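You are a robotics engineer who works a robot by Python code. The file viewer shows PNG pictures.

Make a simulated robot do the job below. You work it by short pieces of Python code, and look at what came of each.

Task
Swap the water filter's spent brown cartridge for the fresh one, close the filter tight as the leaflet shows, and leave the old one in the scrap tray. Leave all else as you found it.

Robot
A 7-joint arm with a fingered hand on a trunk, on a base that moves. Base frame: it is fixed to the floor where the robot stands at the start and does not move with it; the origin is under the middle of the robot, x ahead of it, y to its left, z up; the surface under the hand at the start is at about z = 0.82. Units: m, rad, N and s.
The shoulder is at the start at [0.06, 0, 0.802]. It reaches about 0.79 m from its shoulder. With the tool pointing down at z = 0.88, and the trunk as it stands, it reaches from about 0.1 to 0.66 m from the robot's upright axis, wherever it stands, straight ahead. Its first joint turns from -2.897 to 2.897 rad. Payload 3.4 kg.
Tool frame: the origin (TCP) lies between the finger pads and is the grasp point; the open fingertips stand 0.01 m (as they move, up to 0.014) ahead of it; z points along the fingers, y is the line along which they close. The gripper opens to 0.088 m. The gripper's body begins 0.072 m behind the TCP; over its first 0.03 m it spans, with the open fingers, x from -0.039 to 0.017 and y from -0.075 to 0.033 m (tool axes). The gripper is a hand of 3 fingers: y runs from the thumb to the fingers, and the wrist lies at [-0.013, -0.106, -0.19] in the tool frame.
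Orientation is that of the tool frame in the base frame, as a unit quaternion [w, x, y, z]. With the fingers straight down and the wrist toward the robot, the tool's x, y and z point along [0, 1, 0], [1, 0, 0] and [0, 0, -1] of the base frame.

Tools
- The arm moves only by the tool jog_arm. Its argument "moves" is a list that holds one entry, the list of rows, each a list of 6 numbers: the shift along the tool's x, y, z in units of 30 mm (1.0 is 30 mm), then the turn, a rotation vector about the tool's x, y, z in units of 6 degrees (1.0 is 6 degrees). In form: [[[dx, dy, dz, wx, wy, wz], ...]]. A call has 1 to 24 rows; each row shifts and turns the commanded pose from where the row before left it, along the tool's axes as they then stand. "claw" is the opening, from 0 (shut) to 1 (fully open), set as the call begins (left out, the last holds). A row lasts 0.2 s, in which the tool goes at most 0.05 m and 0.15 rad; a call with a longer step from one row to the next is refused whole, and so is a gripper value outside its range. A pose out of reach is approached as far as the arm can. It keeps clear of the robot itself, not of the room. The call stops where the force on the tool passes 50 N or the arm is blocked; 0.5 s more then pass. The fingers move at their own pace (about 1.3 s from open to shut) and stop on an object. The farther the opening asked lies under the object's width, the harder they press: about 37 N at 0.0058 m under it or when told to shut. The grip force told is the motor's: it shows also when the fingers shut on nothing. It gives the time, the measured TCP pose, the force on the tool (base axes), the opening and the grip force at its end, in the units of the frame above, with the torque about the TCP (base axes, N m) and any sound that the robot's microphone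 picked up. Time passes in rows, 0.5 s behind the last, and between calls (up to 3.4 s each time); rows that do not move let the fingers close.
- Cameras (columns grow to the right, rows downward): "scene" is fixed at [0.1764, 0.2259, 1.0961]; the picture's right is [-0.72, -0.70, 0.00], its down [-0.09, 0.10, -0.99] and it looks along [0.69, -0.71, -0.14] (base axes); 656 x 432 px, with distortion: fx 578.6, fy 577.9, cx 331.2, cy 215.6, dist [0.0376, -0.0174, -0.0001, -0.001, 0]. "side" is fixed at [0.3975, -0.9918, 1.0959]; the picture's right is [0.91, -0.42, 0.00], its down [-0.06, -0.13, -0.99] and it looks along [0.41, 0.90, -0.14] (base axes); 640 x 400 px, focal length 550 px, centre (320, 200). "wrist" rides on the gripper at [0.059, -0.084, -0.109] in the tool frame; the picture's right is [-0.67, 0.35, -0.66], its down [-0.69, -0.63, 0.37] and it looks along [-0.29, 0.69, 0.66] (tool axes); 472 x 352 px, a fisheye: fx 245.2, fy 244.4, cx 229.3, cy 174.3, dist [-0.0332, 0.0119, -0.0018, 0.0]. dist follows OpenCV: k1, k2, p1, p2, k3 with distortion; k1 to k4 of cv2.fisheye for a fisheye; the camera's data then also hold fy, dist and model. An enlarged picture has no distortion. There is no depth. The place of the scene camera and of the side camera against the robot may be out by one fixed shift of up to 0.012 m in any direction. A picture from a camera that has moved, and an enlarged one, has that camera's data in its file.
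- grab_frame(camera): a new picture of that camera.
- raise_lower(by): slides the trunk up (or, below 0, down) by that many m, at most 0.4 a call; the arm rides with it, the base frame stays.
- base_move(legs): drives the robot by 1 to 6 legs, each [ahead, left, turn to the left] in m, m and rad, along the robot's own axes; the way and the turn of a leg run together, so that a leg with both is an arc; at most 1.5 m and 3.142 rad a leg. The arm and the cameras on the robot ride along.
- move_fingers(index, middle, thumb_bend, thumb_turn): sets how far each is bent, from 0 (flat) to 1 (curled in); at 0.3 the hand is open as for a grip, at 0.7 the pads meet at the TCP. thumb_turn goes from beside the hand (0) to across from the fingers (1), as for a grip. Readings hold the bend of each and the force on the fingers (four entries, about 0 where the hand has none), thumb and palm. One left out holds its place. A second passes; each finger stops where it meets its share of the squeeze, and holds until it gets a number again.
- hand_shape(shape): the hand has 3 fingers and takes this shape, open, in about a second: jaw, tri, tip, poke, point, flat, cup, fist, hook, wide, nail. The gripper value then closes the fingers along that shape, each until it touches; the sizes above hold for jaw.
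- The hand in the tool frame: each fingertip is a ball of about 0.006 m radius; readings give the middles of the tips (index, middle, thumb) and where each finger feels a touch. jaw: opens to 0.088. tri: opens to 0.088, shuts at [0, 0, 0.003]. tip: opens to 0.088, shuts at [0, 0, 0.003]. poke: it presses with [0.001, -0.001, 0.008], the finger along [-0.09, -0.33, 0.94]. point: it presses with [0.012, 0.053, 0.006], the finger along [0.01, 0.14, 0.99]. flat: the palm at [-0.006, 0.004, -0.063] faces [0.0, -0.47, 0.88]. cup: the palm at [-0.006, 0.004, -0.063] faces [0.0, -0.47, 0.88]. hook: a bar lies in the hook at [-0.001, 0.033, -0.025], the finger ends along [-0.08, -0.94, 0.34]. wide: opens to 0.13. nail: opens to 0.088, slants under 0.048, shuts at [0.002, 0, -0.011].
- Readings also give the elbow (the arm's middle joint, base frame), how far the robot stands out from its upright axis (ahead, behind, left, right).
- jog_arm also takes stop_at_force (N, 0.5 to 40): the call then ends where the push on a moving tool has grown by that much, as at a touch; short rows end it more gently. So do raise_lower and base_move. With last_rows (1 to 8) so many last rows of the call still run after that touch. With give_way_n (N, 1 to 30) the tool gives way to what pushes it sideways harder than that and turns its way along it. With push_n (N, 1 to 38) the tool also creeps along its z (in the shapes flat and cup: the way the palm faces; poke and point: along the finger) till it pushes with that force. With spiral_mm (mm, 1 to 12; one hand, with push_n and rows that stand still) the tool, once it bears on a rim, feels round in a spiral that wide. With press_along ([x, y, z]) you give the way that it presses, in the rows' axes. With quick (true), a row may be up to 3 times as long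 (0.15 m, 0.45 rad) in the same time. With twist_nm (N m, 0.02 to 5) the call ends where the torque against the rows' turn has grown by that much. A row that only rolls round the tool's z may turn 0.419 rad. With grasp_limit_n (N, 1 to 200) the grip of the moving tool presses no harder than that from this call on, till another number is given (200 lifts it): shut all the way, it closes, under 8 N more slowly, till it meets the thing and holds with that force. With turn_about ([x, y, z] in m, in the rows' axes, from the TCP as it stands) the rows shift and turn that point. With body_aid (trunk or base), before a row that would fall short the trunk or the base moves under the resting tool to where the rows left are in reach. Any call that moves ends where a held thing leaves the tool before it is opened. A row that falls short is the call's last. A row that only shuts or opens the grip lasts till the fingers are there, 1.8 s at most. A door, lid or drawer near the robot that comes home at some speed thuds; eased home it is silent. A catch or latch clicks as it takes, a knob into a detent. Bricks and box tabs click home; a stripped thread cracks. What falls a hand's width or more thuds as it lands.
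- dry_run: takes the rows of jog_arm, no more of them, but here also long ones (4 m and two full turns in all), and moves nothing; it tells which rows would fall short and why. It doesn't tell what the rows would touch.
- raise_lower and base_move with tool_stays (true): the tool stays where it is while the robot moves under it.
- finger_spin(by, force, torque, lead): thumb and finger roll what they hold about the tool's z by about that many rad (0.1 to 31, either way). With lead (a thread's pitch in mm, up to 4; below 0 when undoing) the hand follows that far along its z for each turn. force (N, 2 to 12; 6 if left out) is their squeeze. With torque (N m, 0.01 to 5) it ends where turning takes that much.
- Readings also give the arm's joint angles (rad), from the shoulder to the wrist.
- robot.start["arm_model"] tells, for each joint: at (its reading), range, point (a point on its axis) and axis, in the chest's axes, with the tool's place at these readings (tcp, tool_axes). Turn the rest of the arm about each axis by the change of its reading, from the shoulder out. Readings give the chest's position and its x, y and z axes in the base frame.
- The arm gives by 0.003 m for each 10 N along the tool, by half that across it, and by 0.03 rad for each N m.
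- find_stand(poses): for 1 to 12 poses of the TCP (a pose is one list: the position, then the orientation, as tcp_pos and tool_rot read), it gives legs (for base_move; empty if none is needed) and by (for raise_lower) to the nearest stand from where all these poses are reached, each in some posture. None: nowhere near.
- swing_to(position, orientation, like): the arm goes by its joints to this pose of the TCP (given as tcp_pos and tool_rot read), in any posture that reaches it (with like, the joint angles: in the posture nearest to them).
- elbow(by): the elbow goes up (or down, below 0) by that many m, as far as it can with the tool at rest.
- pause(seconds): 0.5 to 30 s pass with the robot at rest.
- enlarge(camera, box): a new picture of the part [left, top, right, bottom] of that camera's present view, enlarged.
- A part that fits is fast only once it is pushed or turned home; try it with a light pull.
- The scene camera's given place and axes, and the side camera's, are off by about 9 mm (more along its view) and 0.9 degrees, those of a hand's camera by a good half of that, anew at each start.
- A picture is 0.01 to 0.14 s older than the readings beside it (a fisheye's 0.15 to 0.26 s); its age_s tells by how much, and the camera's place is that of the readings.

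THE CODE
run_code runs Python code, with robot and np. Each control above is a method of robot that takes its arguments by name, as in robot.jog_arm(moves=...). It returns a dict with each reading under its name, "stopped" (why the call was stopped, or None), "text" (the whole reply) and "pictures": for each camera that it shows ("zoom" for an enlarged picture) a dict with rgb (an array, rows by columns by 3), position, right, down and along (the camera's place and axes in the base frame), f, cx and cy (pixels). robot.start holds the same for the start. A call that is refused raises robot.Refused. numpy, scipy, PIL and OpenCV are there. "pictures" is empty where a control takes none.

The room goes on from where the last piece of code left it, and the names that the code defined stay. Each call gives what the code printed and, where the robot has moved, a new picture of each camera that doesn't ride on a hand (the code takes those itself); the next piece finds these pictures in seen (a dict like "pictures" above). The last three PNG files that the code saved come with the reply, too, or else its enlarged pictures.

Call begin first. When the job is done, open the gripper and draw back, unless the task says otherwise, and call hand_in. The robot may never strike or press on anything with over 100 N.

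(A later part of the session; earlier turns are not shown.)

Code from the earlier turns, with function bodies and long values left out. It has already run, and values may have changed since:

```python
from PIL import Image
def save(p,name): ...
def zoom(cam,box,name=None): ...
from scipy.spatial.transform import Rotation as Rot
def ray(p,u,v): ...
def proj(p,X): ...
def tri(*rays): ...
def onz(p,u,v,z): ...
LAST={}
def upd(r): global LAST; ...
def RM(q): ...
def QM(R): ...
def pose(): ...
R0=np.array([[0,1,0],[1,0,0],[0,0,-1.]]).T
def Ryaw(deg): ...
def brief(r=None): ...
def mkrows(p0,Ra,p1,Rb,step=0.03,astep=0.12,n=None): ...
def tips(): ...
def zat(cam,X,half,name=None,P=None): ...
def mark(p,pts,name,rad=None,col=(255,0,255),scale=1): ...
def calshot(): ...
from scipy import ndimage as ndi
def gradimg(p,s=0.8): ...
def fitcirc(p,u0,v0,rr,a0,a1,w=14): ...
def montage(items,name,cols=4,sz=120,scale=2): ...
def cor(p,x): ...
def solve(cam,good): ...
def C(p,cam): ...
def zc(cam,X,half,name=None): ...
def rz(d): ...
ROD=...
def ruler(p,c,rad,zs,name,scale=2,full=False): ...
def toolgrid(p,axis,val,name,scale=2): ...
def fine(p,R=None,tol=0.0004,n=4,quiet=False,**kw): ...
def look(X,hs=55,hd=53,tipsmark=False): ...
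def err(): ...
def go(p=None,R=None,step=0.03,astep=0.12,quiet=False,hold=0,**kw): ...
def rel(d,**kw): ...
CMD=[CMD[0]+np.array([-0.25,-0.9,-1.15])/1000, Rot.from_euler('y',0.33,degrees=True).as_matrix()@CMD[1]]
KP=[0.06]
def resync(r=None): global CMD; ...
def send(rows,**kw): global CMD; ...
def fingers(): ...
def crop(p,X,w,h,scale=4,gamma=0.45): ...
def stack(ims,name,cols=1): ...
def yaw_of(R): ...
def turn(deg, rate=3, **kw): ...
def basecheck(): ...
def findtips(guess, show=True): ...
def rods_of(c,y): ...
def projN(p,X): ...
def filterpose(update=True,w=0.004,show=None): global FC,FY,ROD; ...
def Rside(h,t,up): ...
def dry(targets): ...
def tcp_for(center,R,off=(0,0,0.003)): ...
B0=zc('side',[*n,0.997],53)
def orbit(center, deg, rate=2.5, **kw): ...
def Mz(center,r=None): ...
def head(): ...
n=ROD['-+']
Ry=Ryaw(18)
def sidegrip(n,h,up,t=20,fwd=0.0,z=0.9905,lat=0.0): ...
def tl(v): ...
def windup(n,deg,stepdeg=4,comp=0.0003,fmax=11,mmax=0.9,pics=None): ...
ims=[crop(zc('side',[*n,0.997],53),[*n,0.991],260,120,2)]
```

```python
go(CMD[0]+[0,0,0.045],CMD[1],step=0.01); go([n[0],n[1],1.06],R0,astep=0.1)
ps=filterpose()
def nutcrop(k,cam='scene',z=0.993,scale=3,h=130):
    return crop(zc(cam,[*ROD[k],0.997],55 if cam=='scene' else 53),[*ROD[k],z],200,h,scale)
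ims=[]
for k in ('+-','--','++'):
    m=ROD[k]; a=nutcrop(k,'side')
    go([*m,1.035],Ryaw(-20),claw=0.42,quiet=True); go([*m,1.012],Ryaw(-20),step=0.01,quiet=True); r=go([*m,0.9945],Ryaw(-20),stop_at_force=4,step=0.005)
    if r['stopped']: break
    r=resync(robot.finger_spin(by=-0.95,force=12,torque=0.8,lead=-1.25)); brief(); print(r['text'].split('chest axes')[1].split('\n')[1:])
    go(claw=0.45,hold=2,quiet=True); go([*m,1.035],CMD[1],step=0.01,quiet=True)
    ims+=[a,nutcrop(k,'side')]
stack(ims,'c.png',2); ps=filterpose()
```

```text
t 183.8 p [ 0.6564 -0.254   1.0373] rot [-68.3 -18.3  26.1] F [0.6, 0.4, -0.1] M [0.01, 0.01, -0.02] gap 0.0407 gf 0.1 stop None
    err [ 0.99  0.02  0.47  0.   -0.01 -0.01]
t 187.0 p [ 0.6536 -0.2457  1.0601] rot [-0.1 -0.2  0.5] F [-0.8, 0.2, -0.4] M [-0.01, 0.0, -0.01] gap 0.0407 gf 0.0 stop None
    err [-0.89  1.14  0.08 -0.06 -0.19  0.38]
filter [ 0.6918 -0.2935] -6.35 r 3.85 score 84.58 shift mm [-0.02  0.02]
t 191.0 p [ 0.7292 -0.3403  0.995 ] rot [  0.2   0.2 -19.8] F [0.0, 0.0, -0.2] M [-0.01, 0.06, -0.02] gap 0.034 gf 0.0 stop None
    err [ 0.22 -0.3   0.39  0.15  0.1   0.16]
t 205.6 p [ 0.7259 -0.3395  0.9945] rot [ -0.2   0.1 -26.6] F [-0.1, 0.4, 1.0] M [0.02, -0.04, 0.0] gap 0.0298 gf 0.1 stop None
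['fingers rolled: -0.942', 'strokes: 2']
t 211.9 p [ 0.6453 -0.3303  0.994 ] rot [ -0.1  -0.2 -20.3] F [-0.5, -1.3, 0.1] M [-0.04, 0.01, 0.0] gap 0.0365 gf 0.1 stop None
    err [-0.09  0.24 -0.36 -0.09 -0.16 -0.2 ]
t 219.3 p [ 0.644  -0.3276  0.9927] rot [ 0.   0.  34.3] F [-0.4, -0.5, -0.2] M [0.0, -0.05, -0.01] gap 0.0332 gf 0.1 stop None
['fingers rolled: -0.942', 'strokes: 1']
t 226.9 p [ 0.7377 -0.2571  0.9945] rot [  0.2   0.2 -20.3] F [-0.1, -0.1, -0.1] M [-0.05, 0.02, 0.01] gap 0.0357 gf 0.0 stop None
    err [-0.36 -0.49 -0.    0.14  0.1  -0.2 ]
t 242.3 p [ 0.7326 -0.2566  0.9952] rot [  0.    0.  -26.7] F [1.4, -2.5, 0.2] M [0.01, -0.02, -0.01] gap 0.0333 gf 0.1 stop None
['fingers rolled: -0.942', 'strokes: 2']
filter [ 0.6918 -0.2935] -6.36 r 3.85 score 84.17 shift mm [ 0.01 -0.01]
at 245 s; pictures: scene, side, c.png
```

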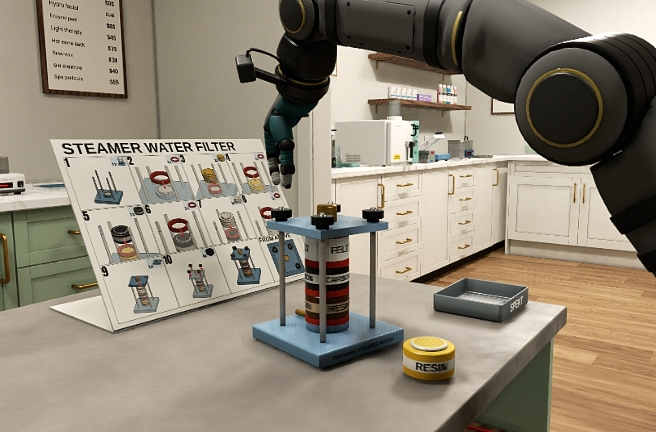

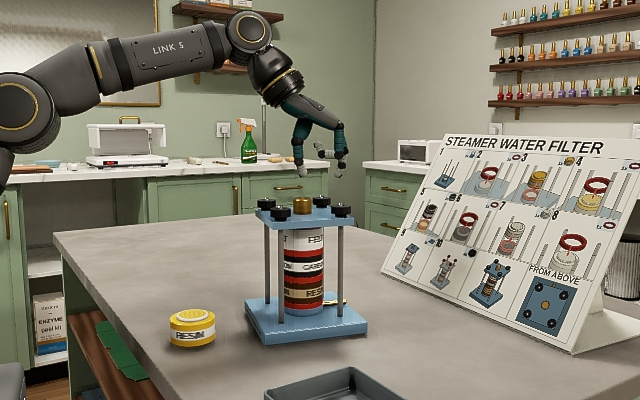

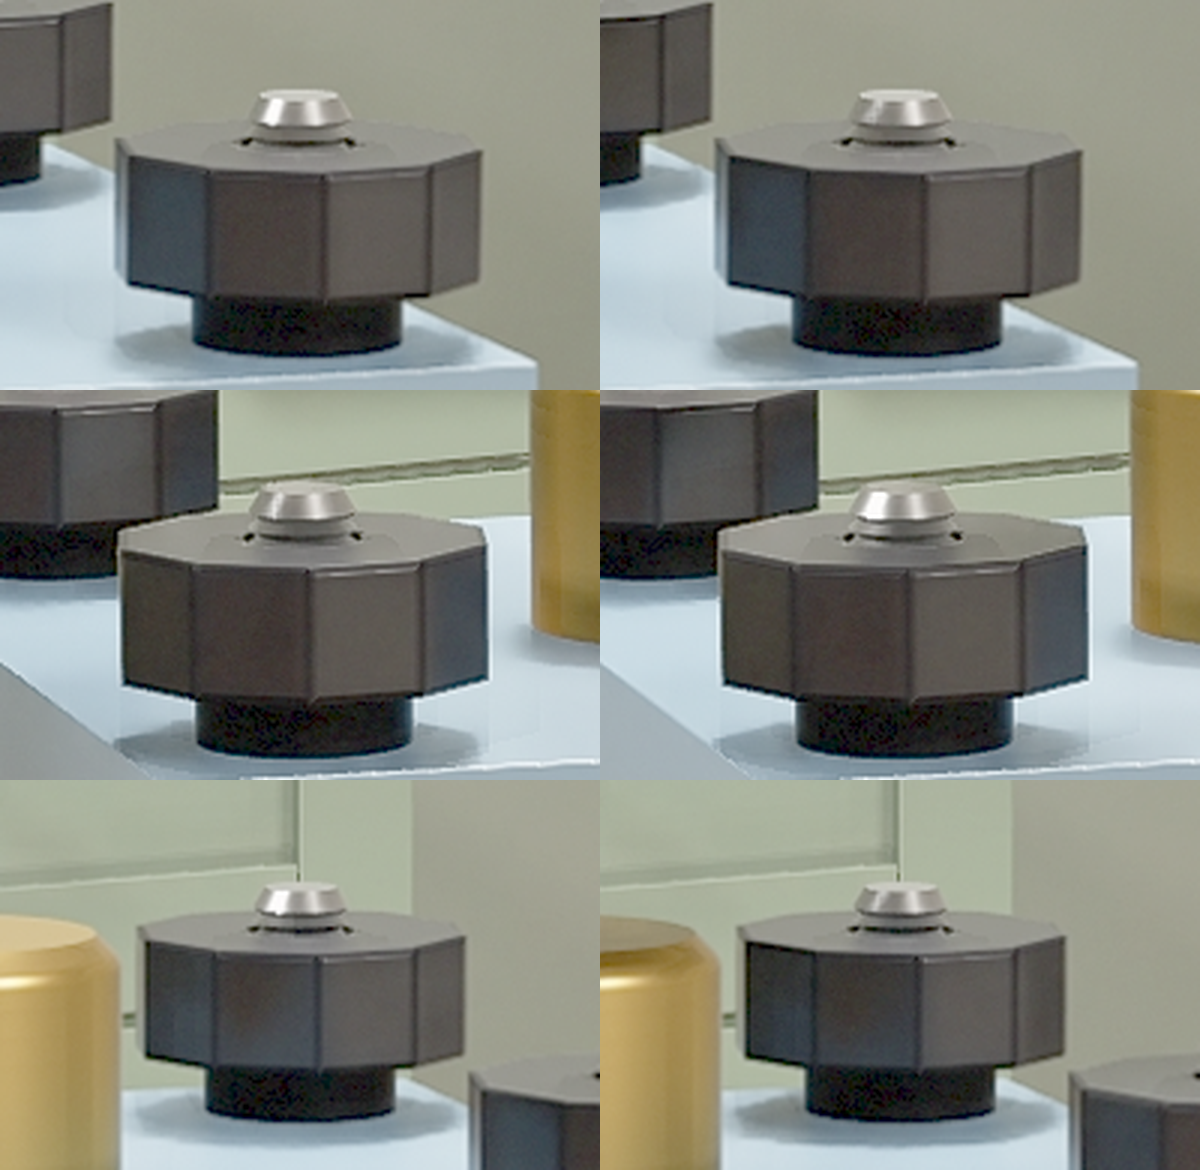

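```python
print(LAST['joint angles'],LAST['elbow'])
n=ROD['--']
go([*n,1.06],R0,claw=0.45,quiet=True); print(LAST['joint angles'],LAST['elbow'])
r=upd(robot.elbow(by=0.15)); print(LAST['joint angles'],LAST['elbow'],err())
go([n[0]-0.02,n[1]-0.02,1.06],Rside(26,20,True),astep=0.1); print(LAST['joint angles'],LAST['elbow'])
sidegrip(n,26,True,z=0.9915)
def wz(X,half=45,name=None):
    w=robot.grab_frame(camera='wrist')['pictures']['wrist']; u,v=proj(w,X)
    return zoom('wrist',[int(u-half),int(v-half*0.746),int(u+half),int(v+half*0.746)],name)
A=zc('scene',[*n,0.997],55); mark(A,tips(),'a.png',0.006)
W=wz([*n,0.992],60,'b.png'); B=zc('side',[*n,0.997],53); mark(B,tips(),'c.png',0.006)
```

```text
[-0.326, 0.482, -0.449, 0.878, -0.061, 1.23, 0.447] [0.3448, -0.2208, 1.1171]
[-0.112, 0.08, -0.403, 1.307, 0.225, 1.134, -0.316] [0.252, -0.2571, 1.1564]
[-0.112, 0.082, -0.403, 1.306, 0.225, 1.136, -0.316] [0.2544, -0.2596, 1.1573] [ 0.47 -0.66 -0.76 -0.04 -0.22  0.05]
t 251.2 p [ 0.6237 -0.3524  1.0599] rot [ 62.3 -38.7 -55.6] F [0.5, 0.8, 0.5] M [0.01, -0.01, 0.01] gap 0.039 gf 0.1 stop None
    err [-1.14 -1.17 -0.07  0.06  0.06  0.04]
[0.112, -0.445, -0.201, 2.231, 0.658, 0.082, 0.599] [0.117, -0.2501, 1.1502]
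t 254.5 p [ 0.6422 -0.3323  0.9936] rot [ 62.3 -38.6 -55.6] F [0.2, 0.0, -0.2] M [0.0, -0.01, 0.03] gap 0.039 gf 0.0 stop None
    err [-0.51 -0.33  0.8   0.12  0.13  0.07]
at 255 s; pictures: scene, side, a.png, b.png, c.png
```

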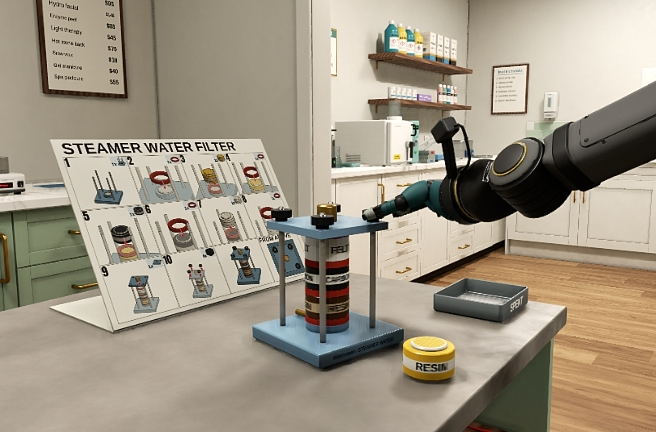

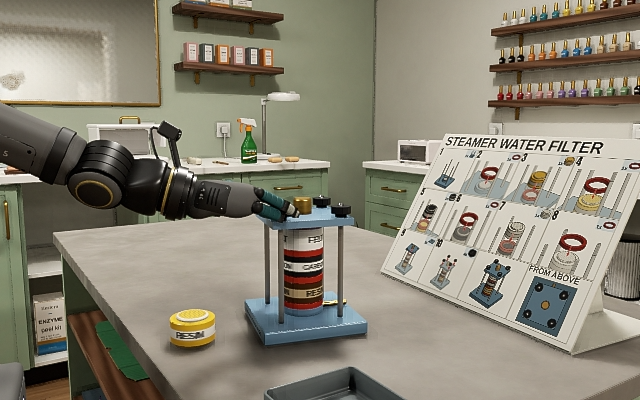

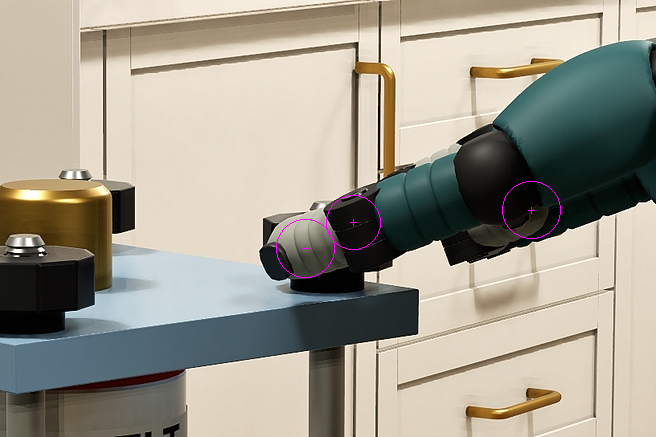

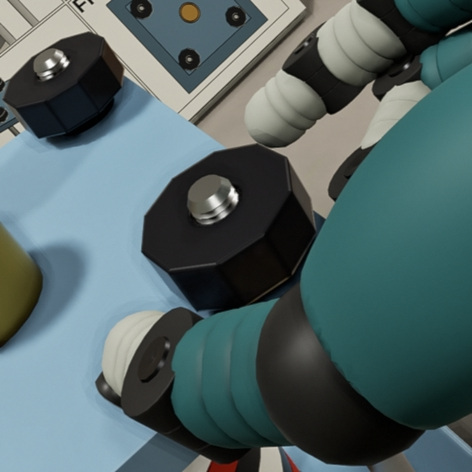

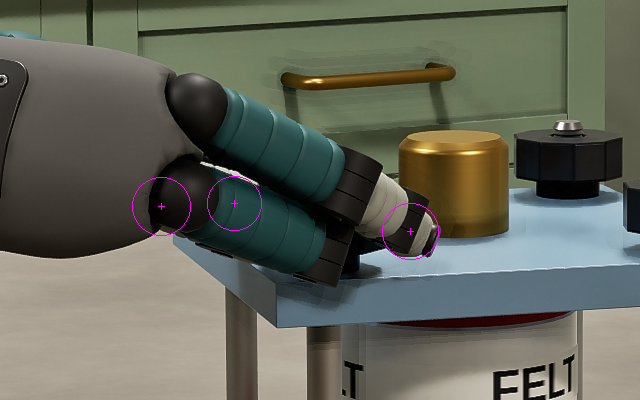

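```python
ims=[]
def wpic(): 
    p=wz([*n,0.992],38); return Image.fromarray((255*(np.asarray(p['rgb'])/255.)**0.6).astype(np.uint8))
ims.append(wpic())
r=go(claw=0.0,hold=3); fingers(); ims.append(wpic())
r=orbit(n,8,rate=4); print(r['time_s'],round(Mz(n),2),tl(r['ft_force']))
for i in range(4):
    r=upd(robot.pause(seconds=0.5)); print(r['time_s'],round(Mz(n),2),tl(r['ft_force']),r['finger forces'])
ims.append(wpic())
windup(n,4); ims.append(wpic()); windup(n,4); ims.append(wpic()); windup(n,4); ims.append(wpic())
stack(ims,'c.png',3)
```

```text
t 256.4 p [ 0.6423 -0.3319  0.9931] rot [ 62.1 -38.8 -55.7] F [0.8, 0.8, 0.2] M [-0.06, -0.01, -0.2] gap 0.0189 gf 36.7 stop None
    err [-0.41  0.07  0.3   0.01  0.11 -0.15]
   ff [33.6, 0.0, 0.0, 0.0, 34.3, 0.0] tips [[-0.0002, 0.0174, 0.0033], [-0.0077, -0.0024, -0.0463], [0.0015, -0.0158, 0.002]] {'touch': [[0.0005, 0.0149, 0.0029], None, [-0.0005, -0.0128, 0.0021]]}
257.6 -0.21 [-0.9 -2.2 -2.6]
258.1 -0.27 [-1.3 -2.7 -4. ] [33.1, 0.0, 0.0, 0.0, 32.7, 0.1]
258.6 -0.23 [-1.4 -2.5 -3.5] [33.0, 0.0, 0.0, 0.0, 32.6, 0.0]
259.1 -0.24 [-1.8 -2.2 -4.7] [33.1, 0.0, 0.0, 0.0, 32.6, 0.0]
259.6 -0.24 [-1.6 -2.6 -3.1] [33.1, 0.0, 0.1, 0.1, 32.6, 0.1]
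37.6 [ 0.6435 -0.3323  0.9921] Ft [1.1 0.5 0.1] Mz -0.09 None 32.6 32.0 [-0.0001, 0.0149, 0.0014] [0.0013, -0.0137, 0.002]
41.1 [ 0.6435 -0.3324  0.9923] Ft [1.7 2.7 1.2] Mz -0.23 None 32.9 30.4 [-0.0006, 0.0142, 0.0018] [0.0008, -0.0117, 0.0022]
45.1 [ 0.6438 -0.3322  0.9925] Ft [-0.3 -0.5 -1.3] Mz -0.32 None 33.0 34.1 [-0.0002, 0.0143, 0.003] [0.0008, -0.0124, 0.0023]
at 263 s; pictures: scene, side, c.png
```

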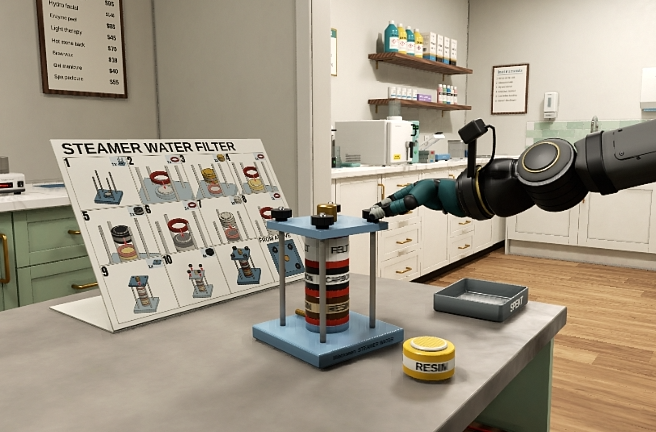

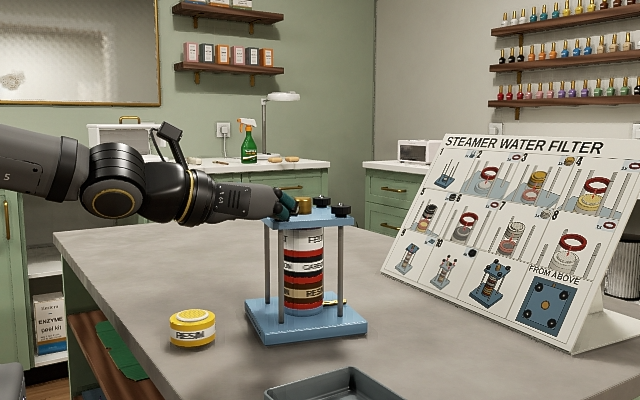

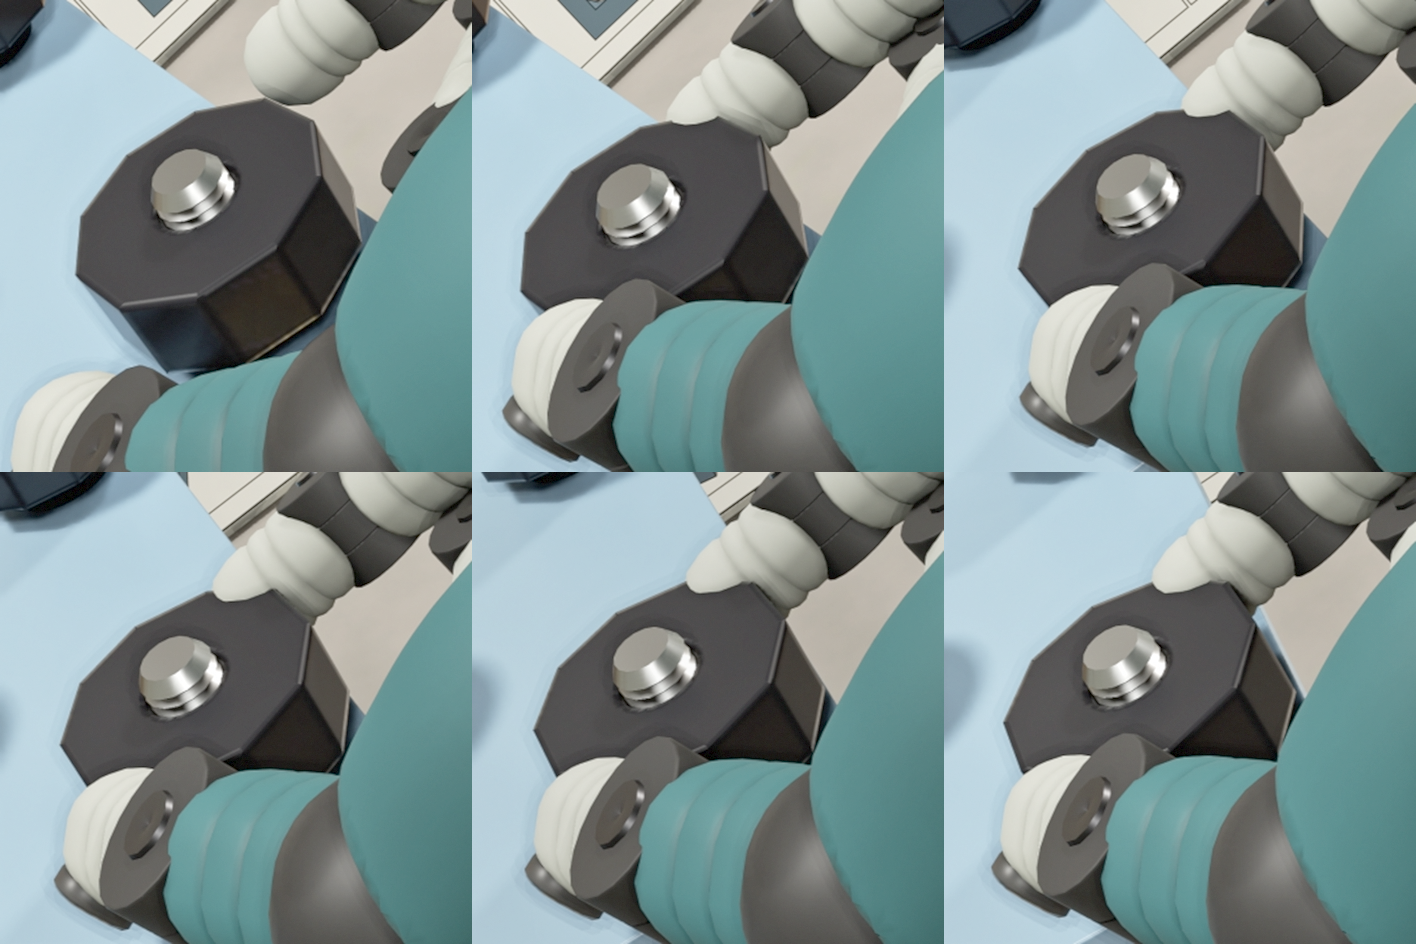

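```python
ims=[]
for i in range(6):
    o=windup(n,3,stepdeg=3); ims.append(wpic())
    if np.linalg.norm(LAST['ft_force'])>11 or LAST['stopped']: break
stack(ims,'c.png',3)
```

```text
48.3 [ 0.644  -0.3324  0.9924] Ft [ 0.1 -0.7 -0.4] Mz -0.41 None 34.5 35.1 [-0.0004, 0.0145, 0.0011] [0.0012, -0.0136, 0.0018]
51.1 [ 0.6442 -0.3326  0.9923] Ft [-0.   1.4  0.5] Mz -0.52 None 35.7 35.8 [-0.0001, 0.0136, 0.0025] [0.0006, -0.013, 0.0024]
54.0 [ 0.643  -0.3339  0.9928] Ft [-0.1  0.8 -0.6] Mz -0.48 None 36.0 35.8 [-0.0003, 0.0145, 0.0027] [0.0011, -0.0131, 0.0016]
57.8 [ 0.643 -0.339  0.994] Ft [-4.6  0.6 -8.5] Mz 0.01 None 0.0 0.0 None None
57.6 [ 0.6434 -0.3381  0.9978] Ft [ 4.7  7.7 -9.4] Mz -0.13 stopped in row 1: the held thing left the tool; the commanded pose is now the measured one 6.5 0.1 [-0.0005, -0.0059, 0.0007] None
at 267 s; pictures: scene, side, c.png
```

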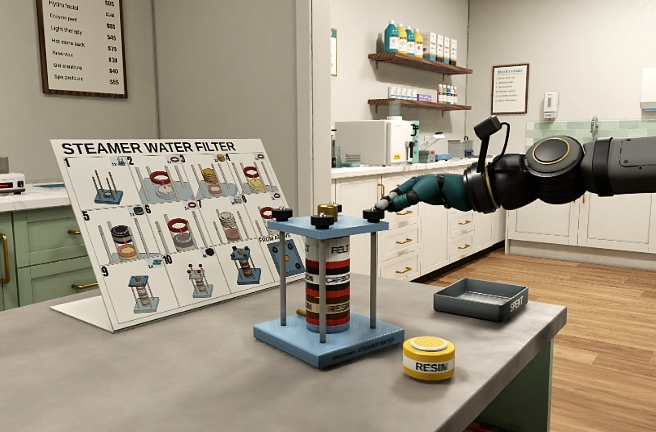

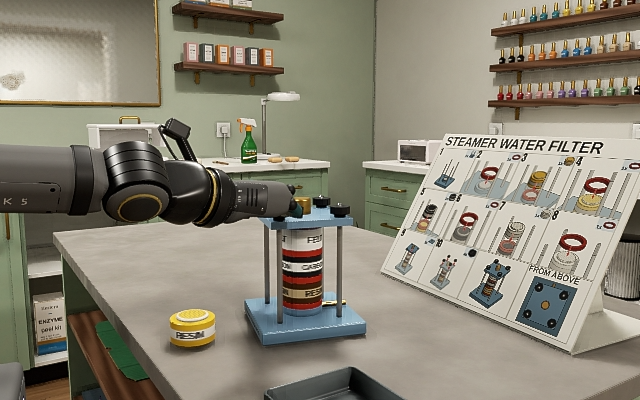

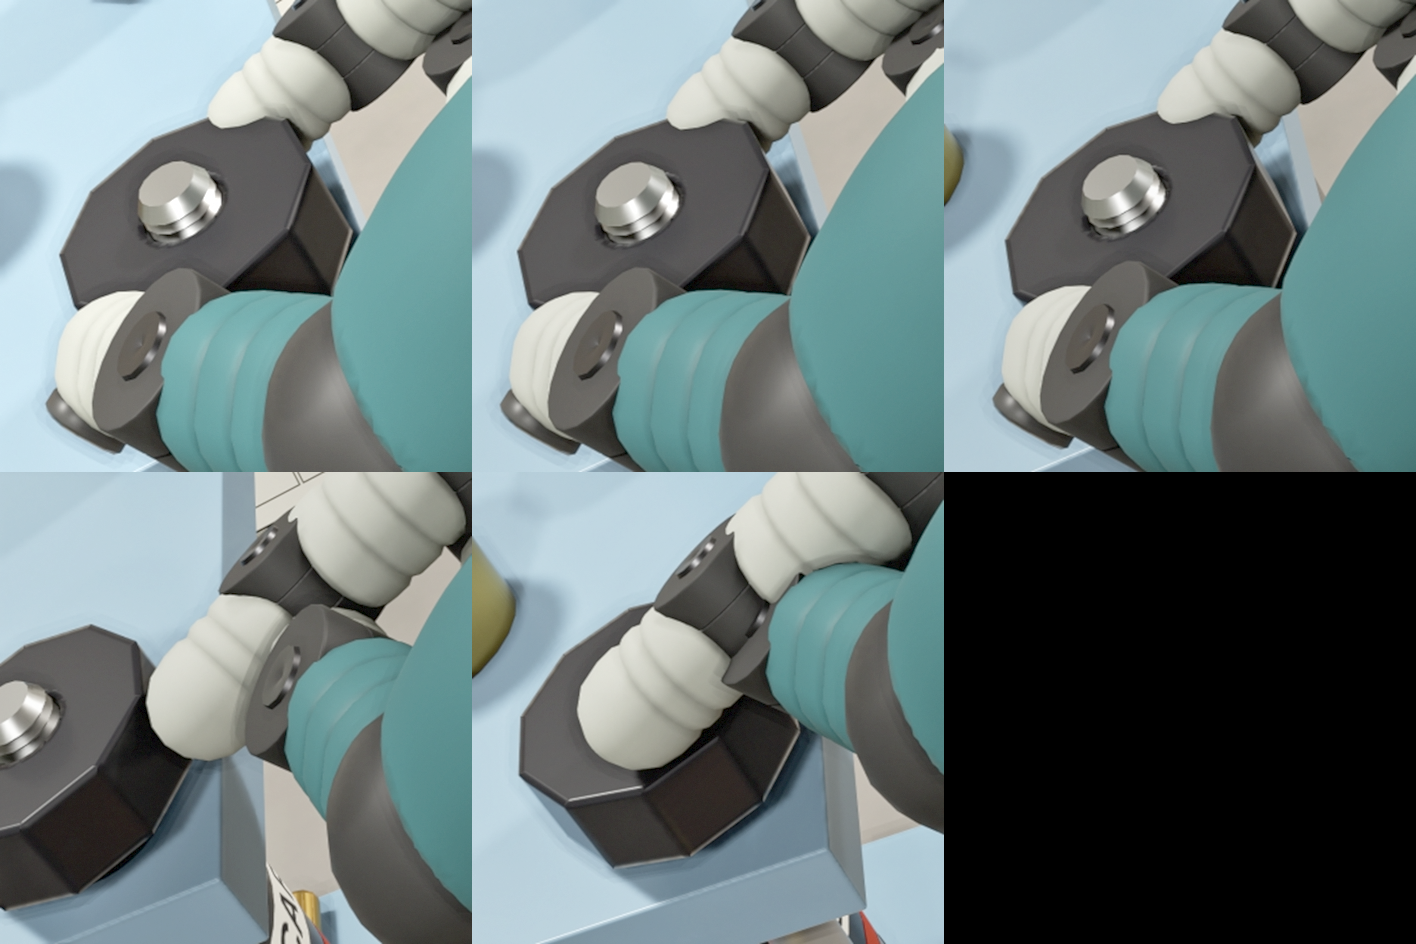

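```python
p,R=CMD
go(p-R[:,2]*0.012+[0,0,0.012],R,step=0.005); go(CMD[0]+[0,0,0.04],R,step=0.015); go([*n,1.06],R0,astep=0.1,claw=0.45)
ps=filterpose()
def nutphase(k,cam='side',z0=0.989,z1=0.995,p=None):
    p=p or zc(cam,[*ROD[k],0.997],55 if cam=='scene' else 53)
    im=(np.asarray(p['rgb']).astype(float)/255)**0.5*255; q=dict(p); q['rgb']=im
    gx,gy=gradimg(q,0.9); g=np.sqrt((gx**2).sum(-1))
    c=ROD[k]; v=p['position'][:2]-c; az=np.degrees(np.arctan2(v[1],v[0])); zs=np.linspace(z0,z1,15); out=[]
    phs=np.arange(0,36,0.5)
    for ph in phs:
        s=[]
        for a in ph+36*np.arange(10):
            if abs((a-az+180)%360-180)<54:
                X=np.column_stack([np.tile(c+0.014*np.array([np.cos(np.radians(a)),np.sin(np.radians(a))]),(15,1)),zs]); u,w=projN(p,X)
                s.append(min(ndi.map_coordinates(g,[w,u],order=1).mean(),8))
        out.append(np.mean(s))
    out=ndi.gaussian_filter1d(np.array(out),3,mode='wrap')
    return phs[np.argmax(out)],round(out.max()/out.mean(),2)
for k in ROD: print(k,nutphase(k,'side'),nutphase(k,'scene') if k!='+-' else '')
stack([nutcrop(k,'side') for k in ('--','-+','+-','++')],'c.png',2)
```

```text
t 269.2 p [ 0.6374 -0.3418  1.009 ] rot [ 68.2 -19.6 -27.8] F [0.0, 0.0, 0.0] M [-0.01, 0.01, -0.03] gap 0.0 gf 30.5 stop None
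    err [ 0.02  1.79 -1.47 -0.03  0.13  0.06]
t 270.4 p [ 0.638  -0.3434  1.0482] rot [ 68.1 -19.6 -27.9] F [-0.5, -0.2, 1.0] M [0.0, 0.02, -0.01] gap 0.0 gf 36.8 stop None
    err [ 0.35  0.11 -1.29 -0.08  0.29  0.13]
t 274.0 p [ 0.6456 -0.3298  1.0596] rot [0.2 0.2 0.1] F [0.4, -1.1, 0.3] M [-0.01, -0.02, -0.01] gap 0.0382 gf 0.1 stop None
    err [ 0.12  0.56 -0.27  0.11  0.11  0.05]
filter [ 0.6907 -0.2935] -7.28 r 3.84 score 82.87 shift mm [-1.09  0.04]
-- (np.float64(35.5), np.float64(3.04)) (np.float64(35.5), np.float64(3.22))
-+ (np.float64(34.0), np.float64(2.9)) (np.float64(0.5), np.float64(3.09))
+- (np.float64(33.5), np.float64(3.18)) 
++ (np.float64(32.5), np.float64(3.12)) (np.float64(35.5), np.float64(3.27))
at 274 s; pictures: scene, side, c.png
```

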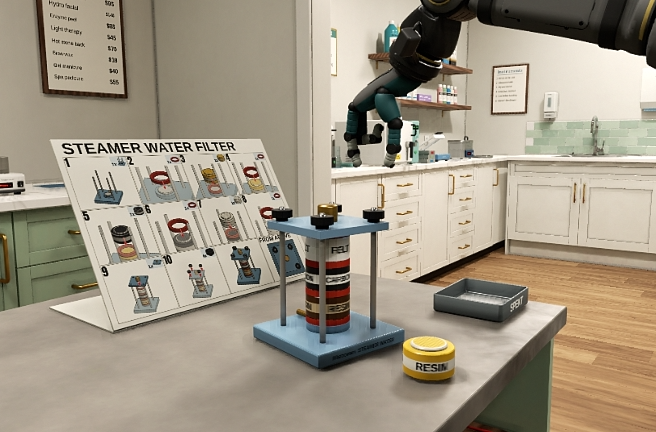

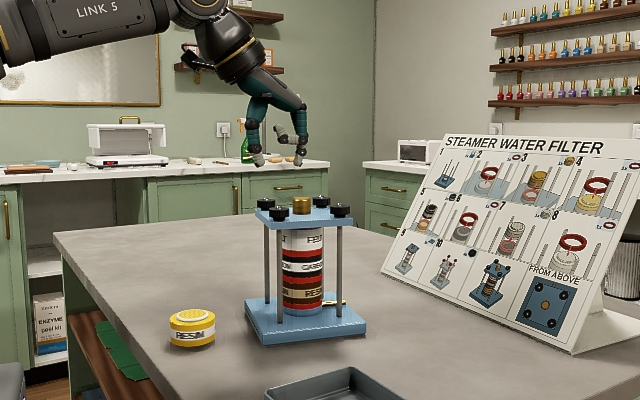

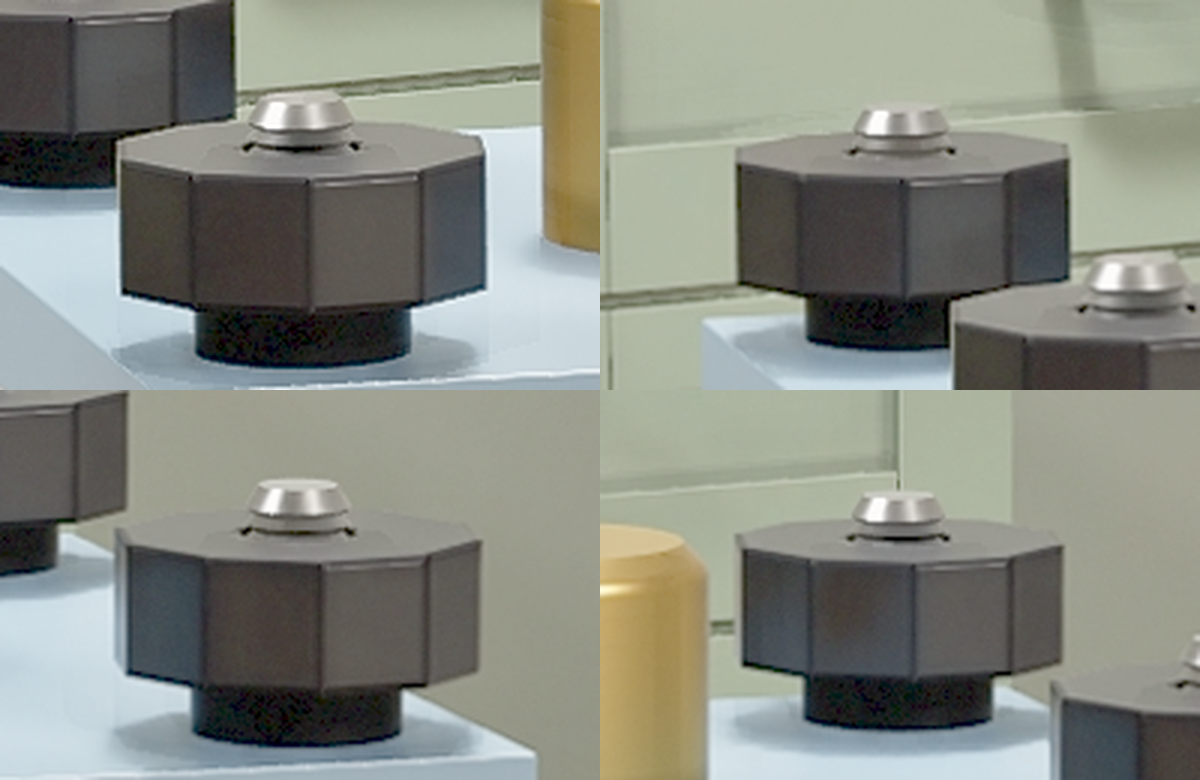

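```python
n=ROD['-+']
Ry=Ryaw(18)
go([*n,1.03],Ry,quiet=True); go([*n,1.015],Ry,step=0.01,quiet=True); go([*n,0.9935],Ry,stop_at_force=4,step=0.005)
r=go(claw=0.0,hold=4,grasp_limit_n=4); fingers()
for i in range(9):
    r=send([[0,0,-0.0015/0.03,0,0,0],[0]*6,[0]*6]); ff=r['finger forces']; print(r['tcp_pos'],r.get('mean force'),ff[0],ff[4],round(-r['mean force'][2]/max(ff[0]+ff[4],.1),2) if r.get('mean force') else None,r['stopped'])
    if r['stopped'] or r['ft_force'][2]<-13: break
r=go(claw=0.42,hold=4,grasp_limit_n=200,quiet=True)
for yw in range(-9,37,6):
    go([*n,0.9945],Ryaw(yw),quiet=True,step=0.005)
    r=go(claw=0.0,hold=3,grasp_limit_n=12,quiet=True); T=r.get('touch'); ft=np.array(r['fingertips'])
    print(yw,r['finger_gap'],round(ft[0,1]-ft[2,1],4),T and T[0] and T[2] and round(T[0][1]-T[2][1],4),T,tl(r['ft_force']),r['moment'][2],r['finger forces'])
    go(claw=0.42,hold=2,quiet=True)
go([*n,1.04],R0,grasp_limit_n=200)
```

```text
t 277.5 p [ 0.6539 -0.2475  0.9923] rot [-0.2  0.1 18. ] F [0.1, 0.4, 0.0] M [0.04, 0.0, 0.0] gap 0.0382 gf 0.1 stop None
    err [-0.38 -0.76 -0.92 -0.19  0.03 -0.02]
t 279.9 p [ 0.6542 -0.2474  0.9922] rot [-0.2  0.1 18. ] F [1.6, 1.4, 0.1] M [0.06, -0.03, 0.04] gap 0.0231 gf 3.9 stop None
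    err [-0.08 -0.66 -1.02 -0.19  0.03 -0.02]
   ff [4.0, 0.0, 0.1, 0.0, 2.9, 0.0] tips [[0.0004, 0.0171, 0.0033], [-0.0072, -0.0023, -0.0457], [0.0001, -0.0195, 0.0028]] {'touch': [[-0.0002, 0.0131, 0.0038], None, [0.0003, -0.0139, 0.0022]]}
[0.6541, -0.2467, 0.9948] [0.49, 0.0, -1.77] 3.8 2.8 0.27 None
[0.6533, -0.2475, 0.9943] [1.29, 0.29, -3.1] 4.1 2.2 0.49 None
[0.6542, -0.2466, 0.9962] [1.08, 0.24, -4.43] 3.3 2.8 0.73 None
[0.654, -0.2467, 0.9977] [0.91, 0.5, -4.44] 3.2 2.9 0.73 None
[0.6551, -0.2471, 1.0005] [1.01, 0.41, -1.88] 3.3 2.5 0.32 None
[0.654, -0.2466, 1.0034] [2.02, 0.68, 2.04] 5.7 0.4 -0.33 None
[0.6545, -0.2474, 1.0042] [1.45, 0.62, 0.16] 2.0 0.2 -0.07 None
[0.6549, -0.2465, 1.0057] [1.23, 0.1, -0.32] 0.0 0.1 3.2 stopped in row 3: the held thing left the tool; the commanded pose is now the measured one
-9 0.0227 0.0344 0.0283 [[0.0, 0.0143, 0.0034], None, [0.0005, -0.014, 0.0018]] [-0.3 -0.4  0.1] 0.0 [10.8, 0.0, 0.1, 0.0, 11.5, 0.1]
-3 0.0227 0.0348 0.0287 [[0.0001, 0.0143, 0.0046], None, [0.0, -0.0144, 0.0015]] [ 0.3  0.2 -0.2] 0.01 [8.2, 0.0, 0.1, 0.1, 7.2, 0.1]
3 0.0217 0.0356 0.0281 [[-0.0007, 0.0146, 0.0028], None, [-0.0008, -0.0135, 0.0038]] [ 2.1 -0.2 -0. ] -0.01 [4.5, 0.0, 0.0, 0.0, 5.0, 0.0]
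9 0.0218 0.0349 0.0264 [[0.0015, 0.012, 0.0031], None, [0.0005, -0.0144, 0.0018]] [ 0.1  1.1 -0.2] 0.0 [10.7, 0.0, 0.0, 0.0, 9.8, 0.0]
15 0.0203 0.0335 0.0277 [[0.0003, 0.0136, 0.0038], None, [0.0004, -0.0141, 0.0018]] [ 0.1  0.9 -0.1] 0.01 [12.2, 0.1, 0.0, 0.0, 10.2, 0.0]
21 0.0242 0.0345 0.0274 [[-0.0003, 0.0135, 0.0025], None, [-0.0002, -0.0139, 0.0026]] [-0.6 -0.6  0.1] -0.01 [10.7, 0.0, 0.0, 0.0, 11.2, 0.0]
27 0.0224 0.0343 0.028 [[-0.0013, 0.0137, 0.0029], None, [-0.0006, -0.0143, 0.0033]] [ 1.1  0.  -0. ] 0.03 [5.1, 0.2, 0.0, 0.2, 5.0, 0.0]
33 0.0207 0.036 0.0271 [[0.0003, 0.0127, 0.0043], None, [-0.0009, -0.0144, 0.0025]] [ 0.2  0.7 -0.1] -0.01 [5.1, 0.0, 0.0, 0.0, 5.3, 0.1]
t 325.1 p [ 0.6549 -0.2473  1.0402] rot [-0.1 -0.1 -0.2] F [1.0, 0.0, -0.2] M [0.01, 0.0, 0.03] gap 0.0348 gf 0.1 stop None
    err [ 0.29 -0.45  0.11 -0.05 -0.05 -0.09]
at 325 s; pictures: scene, side
```

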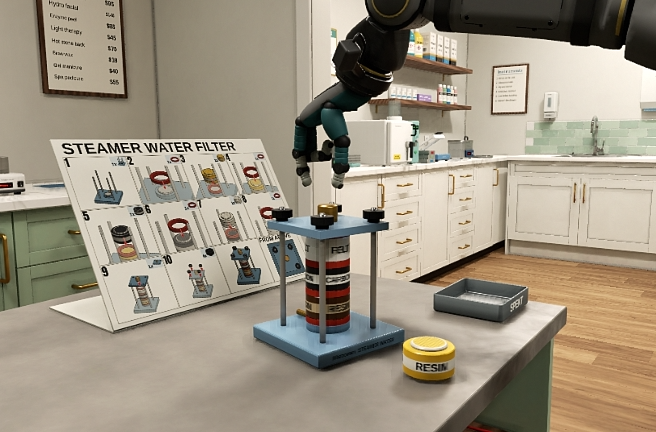

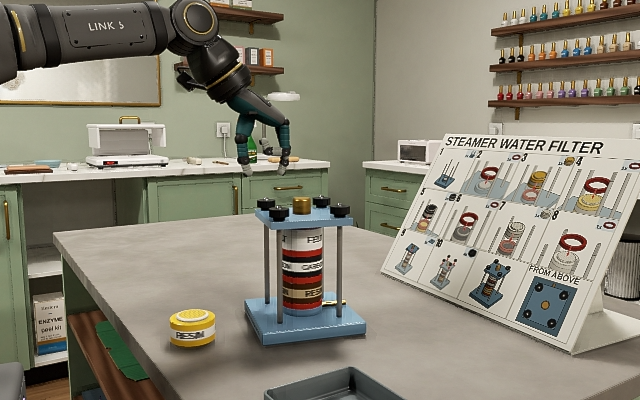

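```python
ps=filterpose(); n=ROD['-+']
go([n[0]-0.01,n[1]+0.03,1.05],Rside(-78,8,False),astep=0.1,claw=0.42)
sidegrip(n,-78,False,t=8,fwd=0.0005,lat=0.0,z=0.9905)
B=zc('side',[*n,0.997],53); mark(B,list(tips())+[[*n,0.992]],'a.png',0.006,scale=2)
W=wz([*n,0.992],50,'b.png'); print(tips(),n,LAST['joint angles'])
```

```text
filter [ 0.6907 -0.2935] -7.27 r 3.84 score 83.66 shift mm [-0.  0.]
t 329.3 p [ 0.6433 -0.2153  1.0489] rot [-81.7  -8.8   9.8] F [0.1, 0.5, 0.4] M [0.03, 0.01, -0.02] gap 0.0348 gf 0.0 stop None
    err [-0.72  0.82 -0.74 -0.02 -0.11  0.05]
t 331.8 p [ 0.6526 -0.2448  0.9915] rot [-81.7  -8.8   9.8] F [-0.6, -0.7, -0.1] M [0.02, -0.02, 0.01] gap 0.0348 gf 0.1 stop None
    err [-0.94 -0.52  0.44 -0.02 -0.12  0.06]
[[ 0.6762 -0.2429  0.9913]
 [ 0.6406 -0.2073  1.0043]
 [ 0.6283 -0.2536  0.9901]] [ 0.6544 -0.2465] [-2.532, -0.33, -1.902, 1.962, -1.862, 1.445, 0.552]
at 332 s; pictures: scene, side, a.png, b.png
```

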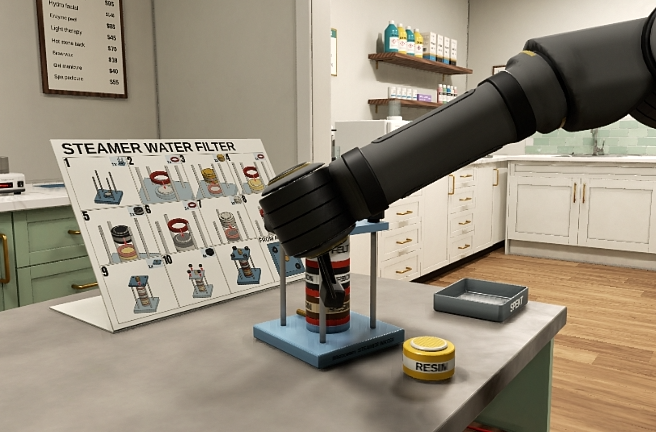

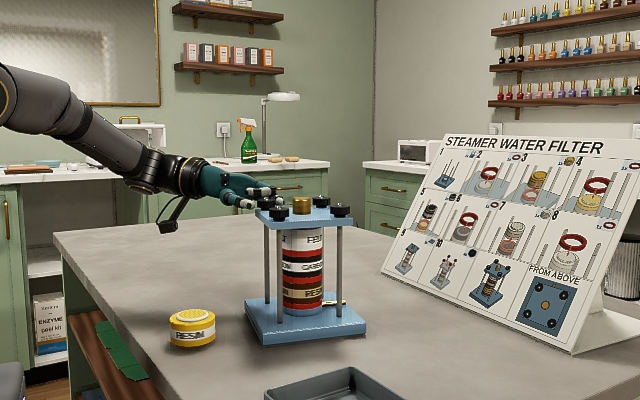

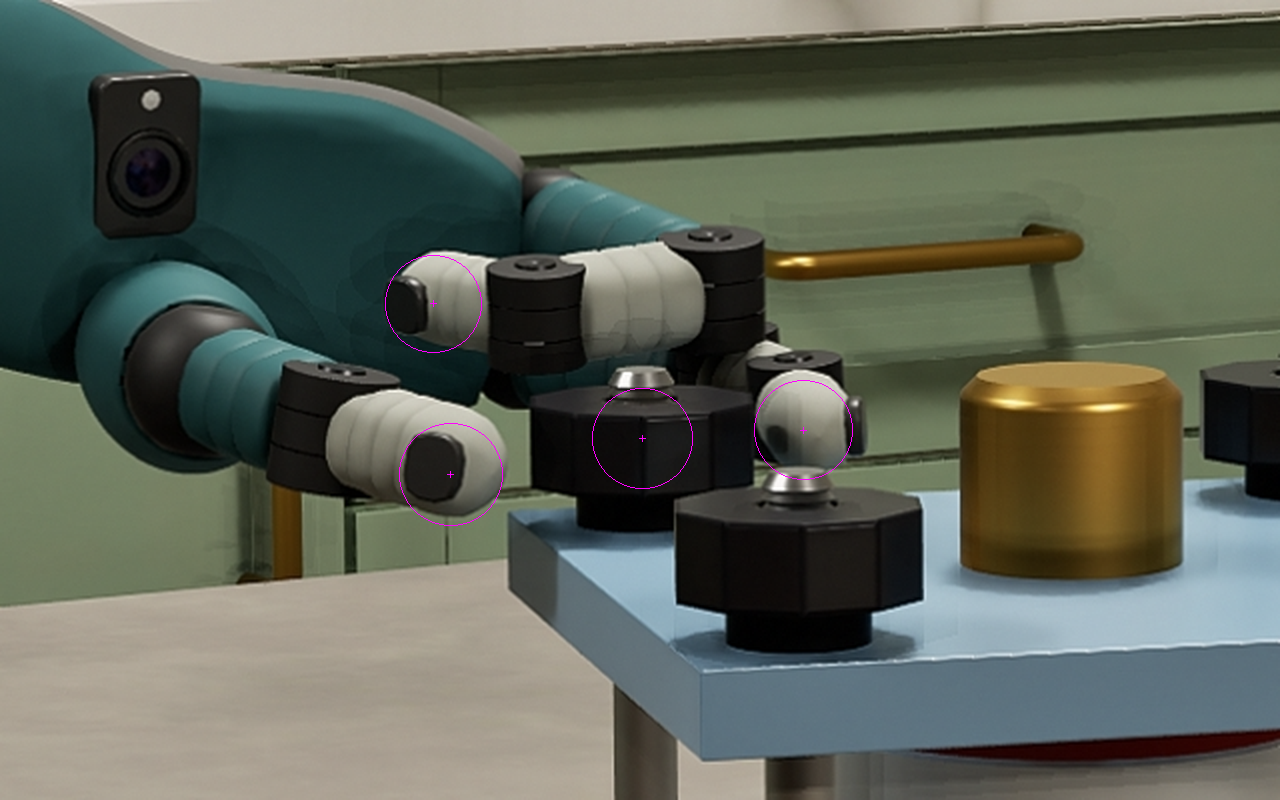

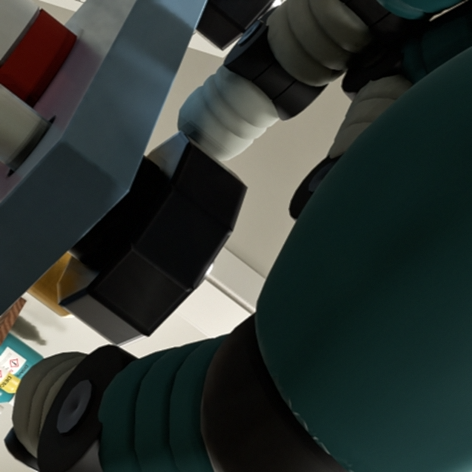

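```python
def wind(n,deg,stepdeg=3,comp=0.0004,fmax=9,mmax=1.0,pics=None,drop=0.12):
    peak=0; sg=-np.sign(deg)
    for i in range(int(round(abs(deg)/stepdeg))):
        F=np.array(LAST.get('mean force') or LAST['ft_force'],float); F[2]=0
        p,R=CMD; Q=Rot.from_euler('z',np.sign(deg)*stepdeg,degrees=True).as_matrix(); c=np.array([n[0],n[1],0.])
        p2=c+Q@(p-c)+(comp*F if np.linalg.norm(F)>1.2 else 0)
        rows=mkrows(p,R,p2,Q@R,n=1); r=upd(robot.jog_arm(moves=[rows]))
        if r['stopped']: resync()
        else: CMD[0]=p2; CMD[1]=Q@R
        T=r.get('touch') or [None]*3; m=sg*Mz(n); peak=max(peak,m)
        print(round(head(),1),np.array(r['tcp_pos']),'Ft',tl(r['ft_force']),'M',round(m,2),r['stopped'],r['finger forces'][0],r['finger forces'][4],T[0],T[2])
        if pics is not None: pics.append(crop(zc('side',[*n,0.997],53),[*n,0.991],260,120,2))
        if r['stopped'] or m>mmax or np.linalg.norm(r['ft_force'])>fmax or m<peak-drop: break
    return peak
r=go(claw=0.0,hold=3); fingers(); print(tl(r['ft_force']),Mz(n))
ims=[crop(zc('side',[*n,0.997],53),[*n,0.991],260,120,2)]
wind(n,33,pics=ims); stack(ims,'c.png',2)
r=go(claw=0.42,hold=3)
```

```text
t 333.3 p [ 0.6522 -0.2452  0.9914] rot [-81.6  -8.9  10. ] F [-1.2, -0.8, -0.1] M [0.01, 0.02, 0.07] gap 0.0172 gf 37.3 stop None
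    err [-1.34 -0.92  0.34  0.04 -0.07  0.24]
   ff [33.2, 0.0, 0.0, 0.0, 35.0, 0.0] tips [[-0.0002, 0.0166, 0.003], [-0.0061, -0.0022, -0.0463], [-0.0008, -0.0141, 0.002]] {'touch': [[0.0003, 0.0147, 0.0036], None, [-0.0004, -0.0113, 0.002]]}
[ 0.  -1.3  0.5] 0.07332197403212622
-75.3 [ 0.6521 -0.2453  0.9914] Ft [-0.8 -3.8  0.7] M 0.03 None 31.9 35.5 [0.0006, 0.0144, 0.0028] [0.0009, -0.0118, 0.0024]
-72.4 [ 0.6516 -0.2468  0.9905] Ft [-0.4 -1.6  0.8] M 0.11 None 32.7 34.4 [-0.0002, 0.0159, 0.0033] [0.0002, -0.0106, 0.0023]
-69.7 [ 0.6506 -0.2466  0.9903] Ft [-1.  -3.2  2.3] M 0.21 None 32.1 34.9 [-0.0003, 0.0169, 0.0033] [0.0003, -0.0103, 0.0022]
-66.9 [ 0.6502 -0.2476  0.9909] Ft [-0.8 -0.1 -1. ] M 0.23 None 33.8 35.3 [0.0001, 0.017, 0.003] [0.0004, -0.0094, 0.0003]
-64.0 [ 0.65   -0.248   0.9905] Ft [-0.7 -2.9  0.3] M 0.3 None 34.3 36.2 [-0.0001, 0.018, 0.0029] [0.0001, -0.0094, 0.0004]
-60.9 [ 0.6485 -0.2485  0.9914] Ft [-0.4 -0.3  2.7] M 0.36 None 35.9 35.3 [0.0003, 0.0193, 0.0029] [0.0006, -0.0091, 0.0018]
-57.9 [ 0.6508 -0.2513  0.9901] Ft [0.  0.  4.3] M 0.11 None 31.8 28.3 [0.0004, 0.018, 0.0029] [-0.0005, -0.0087, -0.0004]
t 342.8 p [ 0.6504 -0.2498  0.9908] rot [-79.7 -23.4  27. ] F [0.3, -0.8, 0.6] M [0.0, 0.01, -0.01] gap 0.0374 gf 0.1 stop None
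    err [ 0.27 -0.24 -0.26 -0.19  0.08 -0.21]
at 343 s; pictures: scene, side, c.png
```

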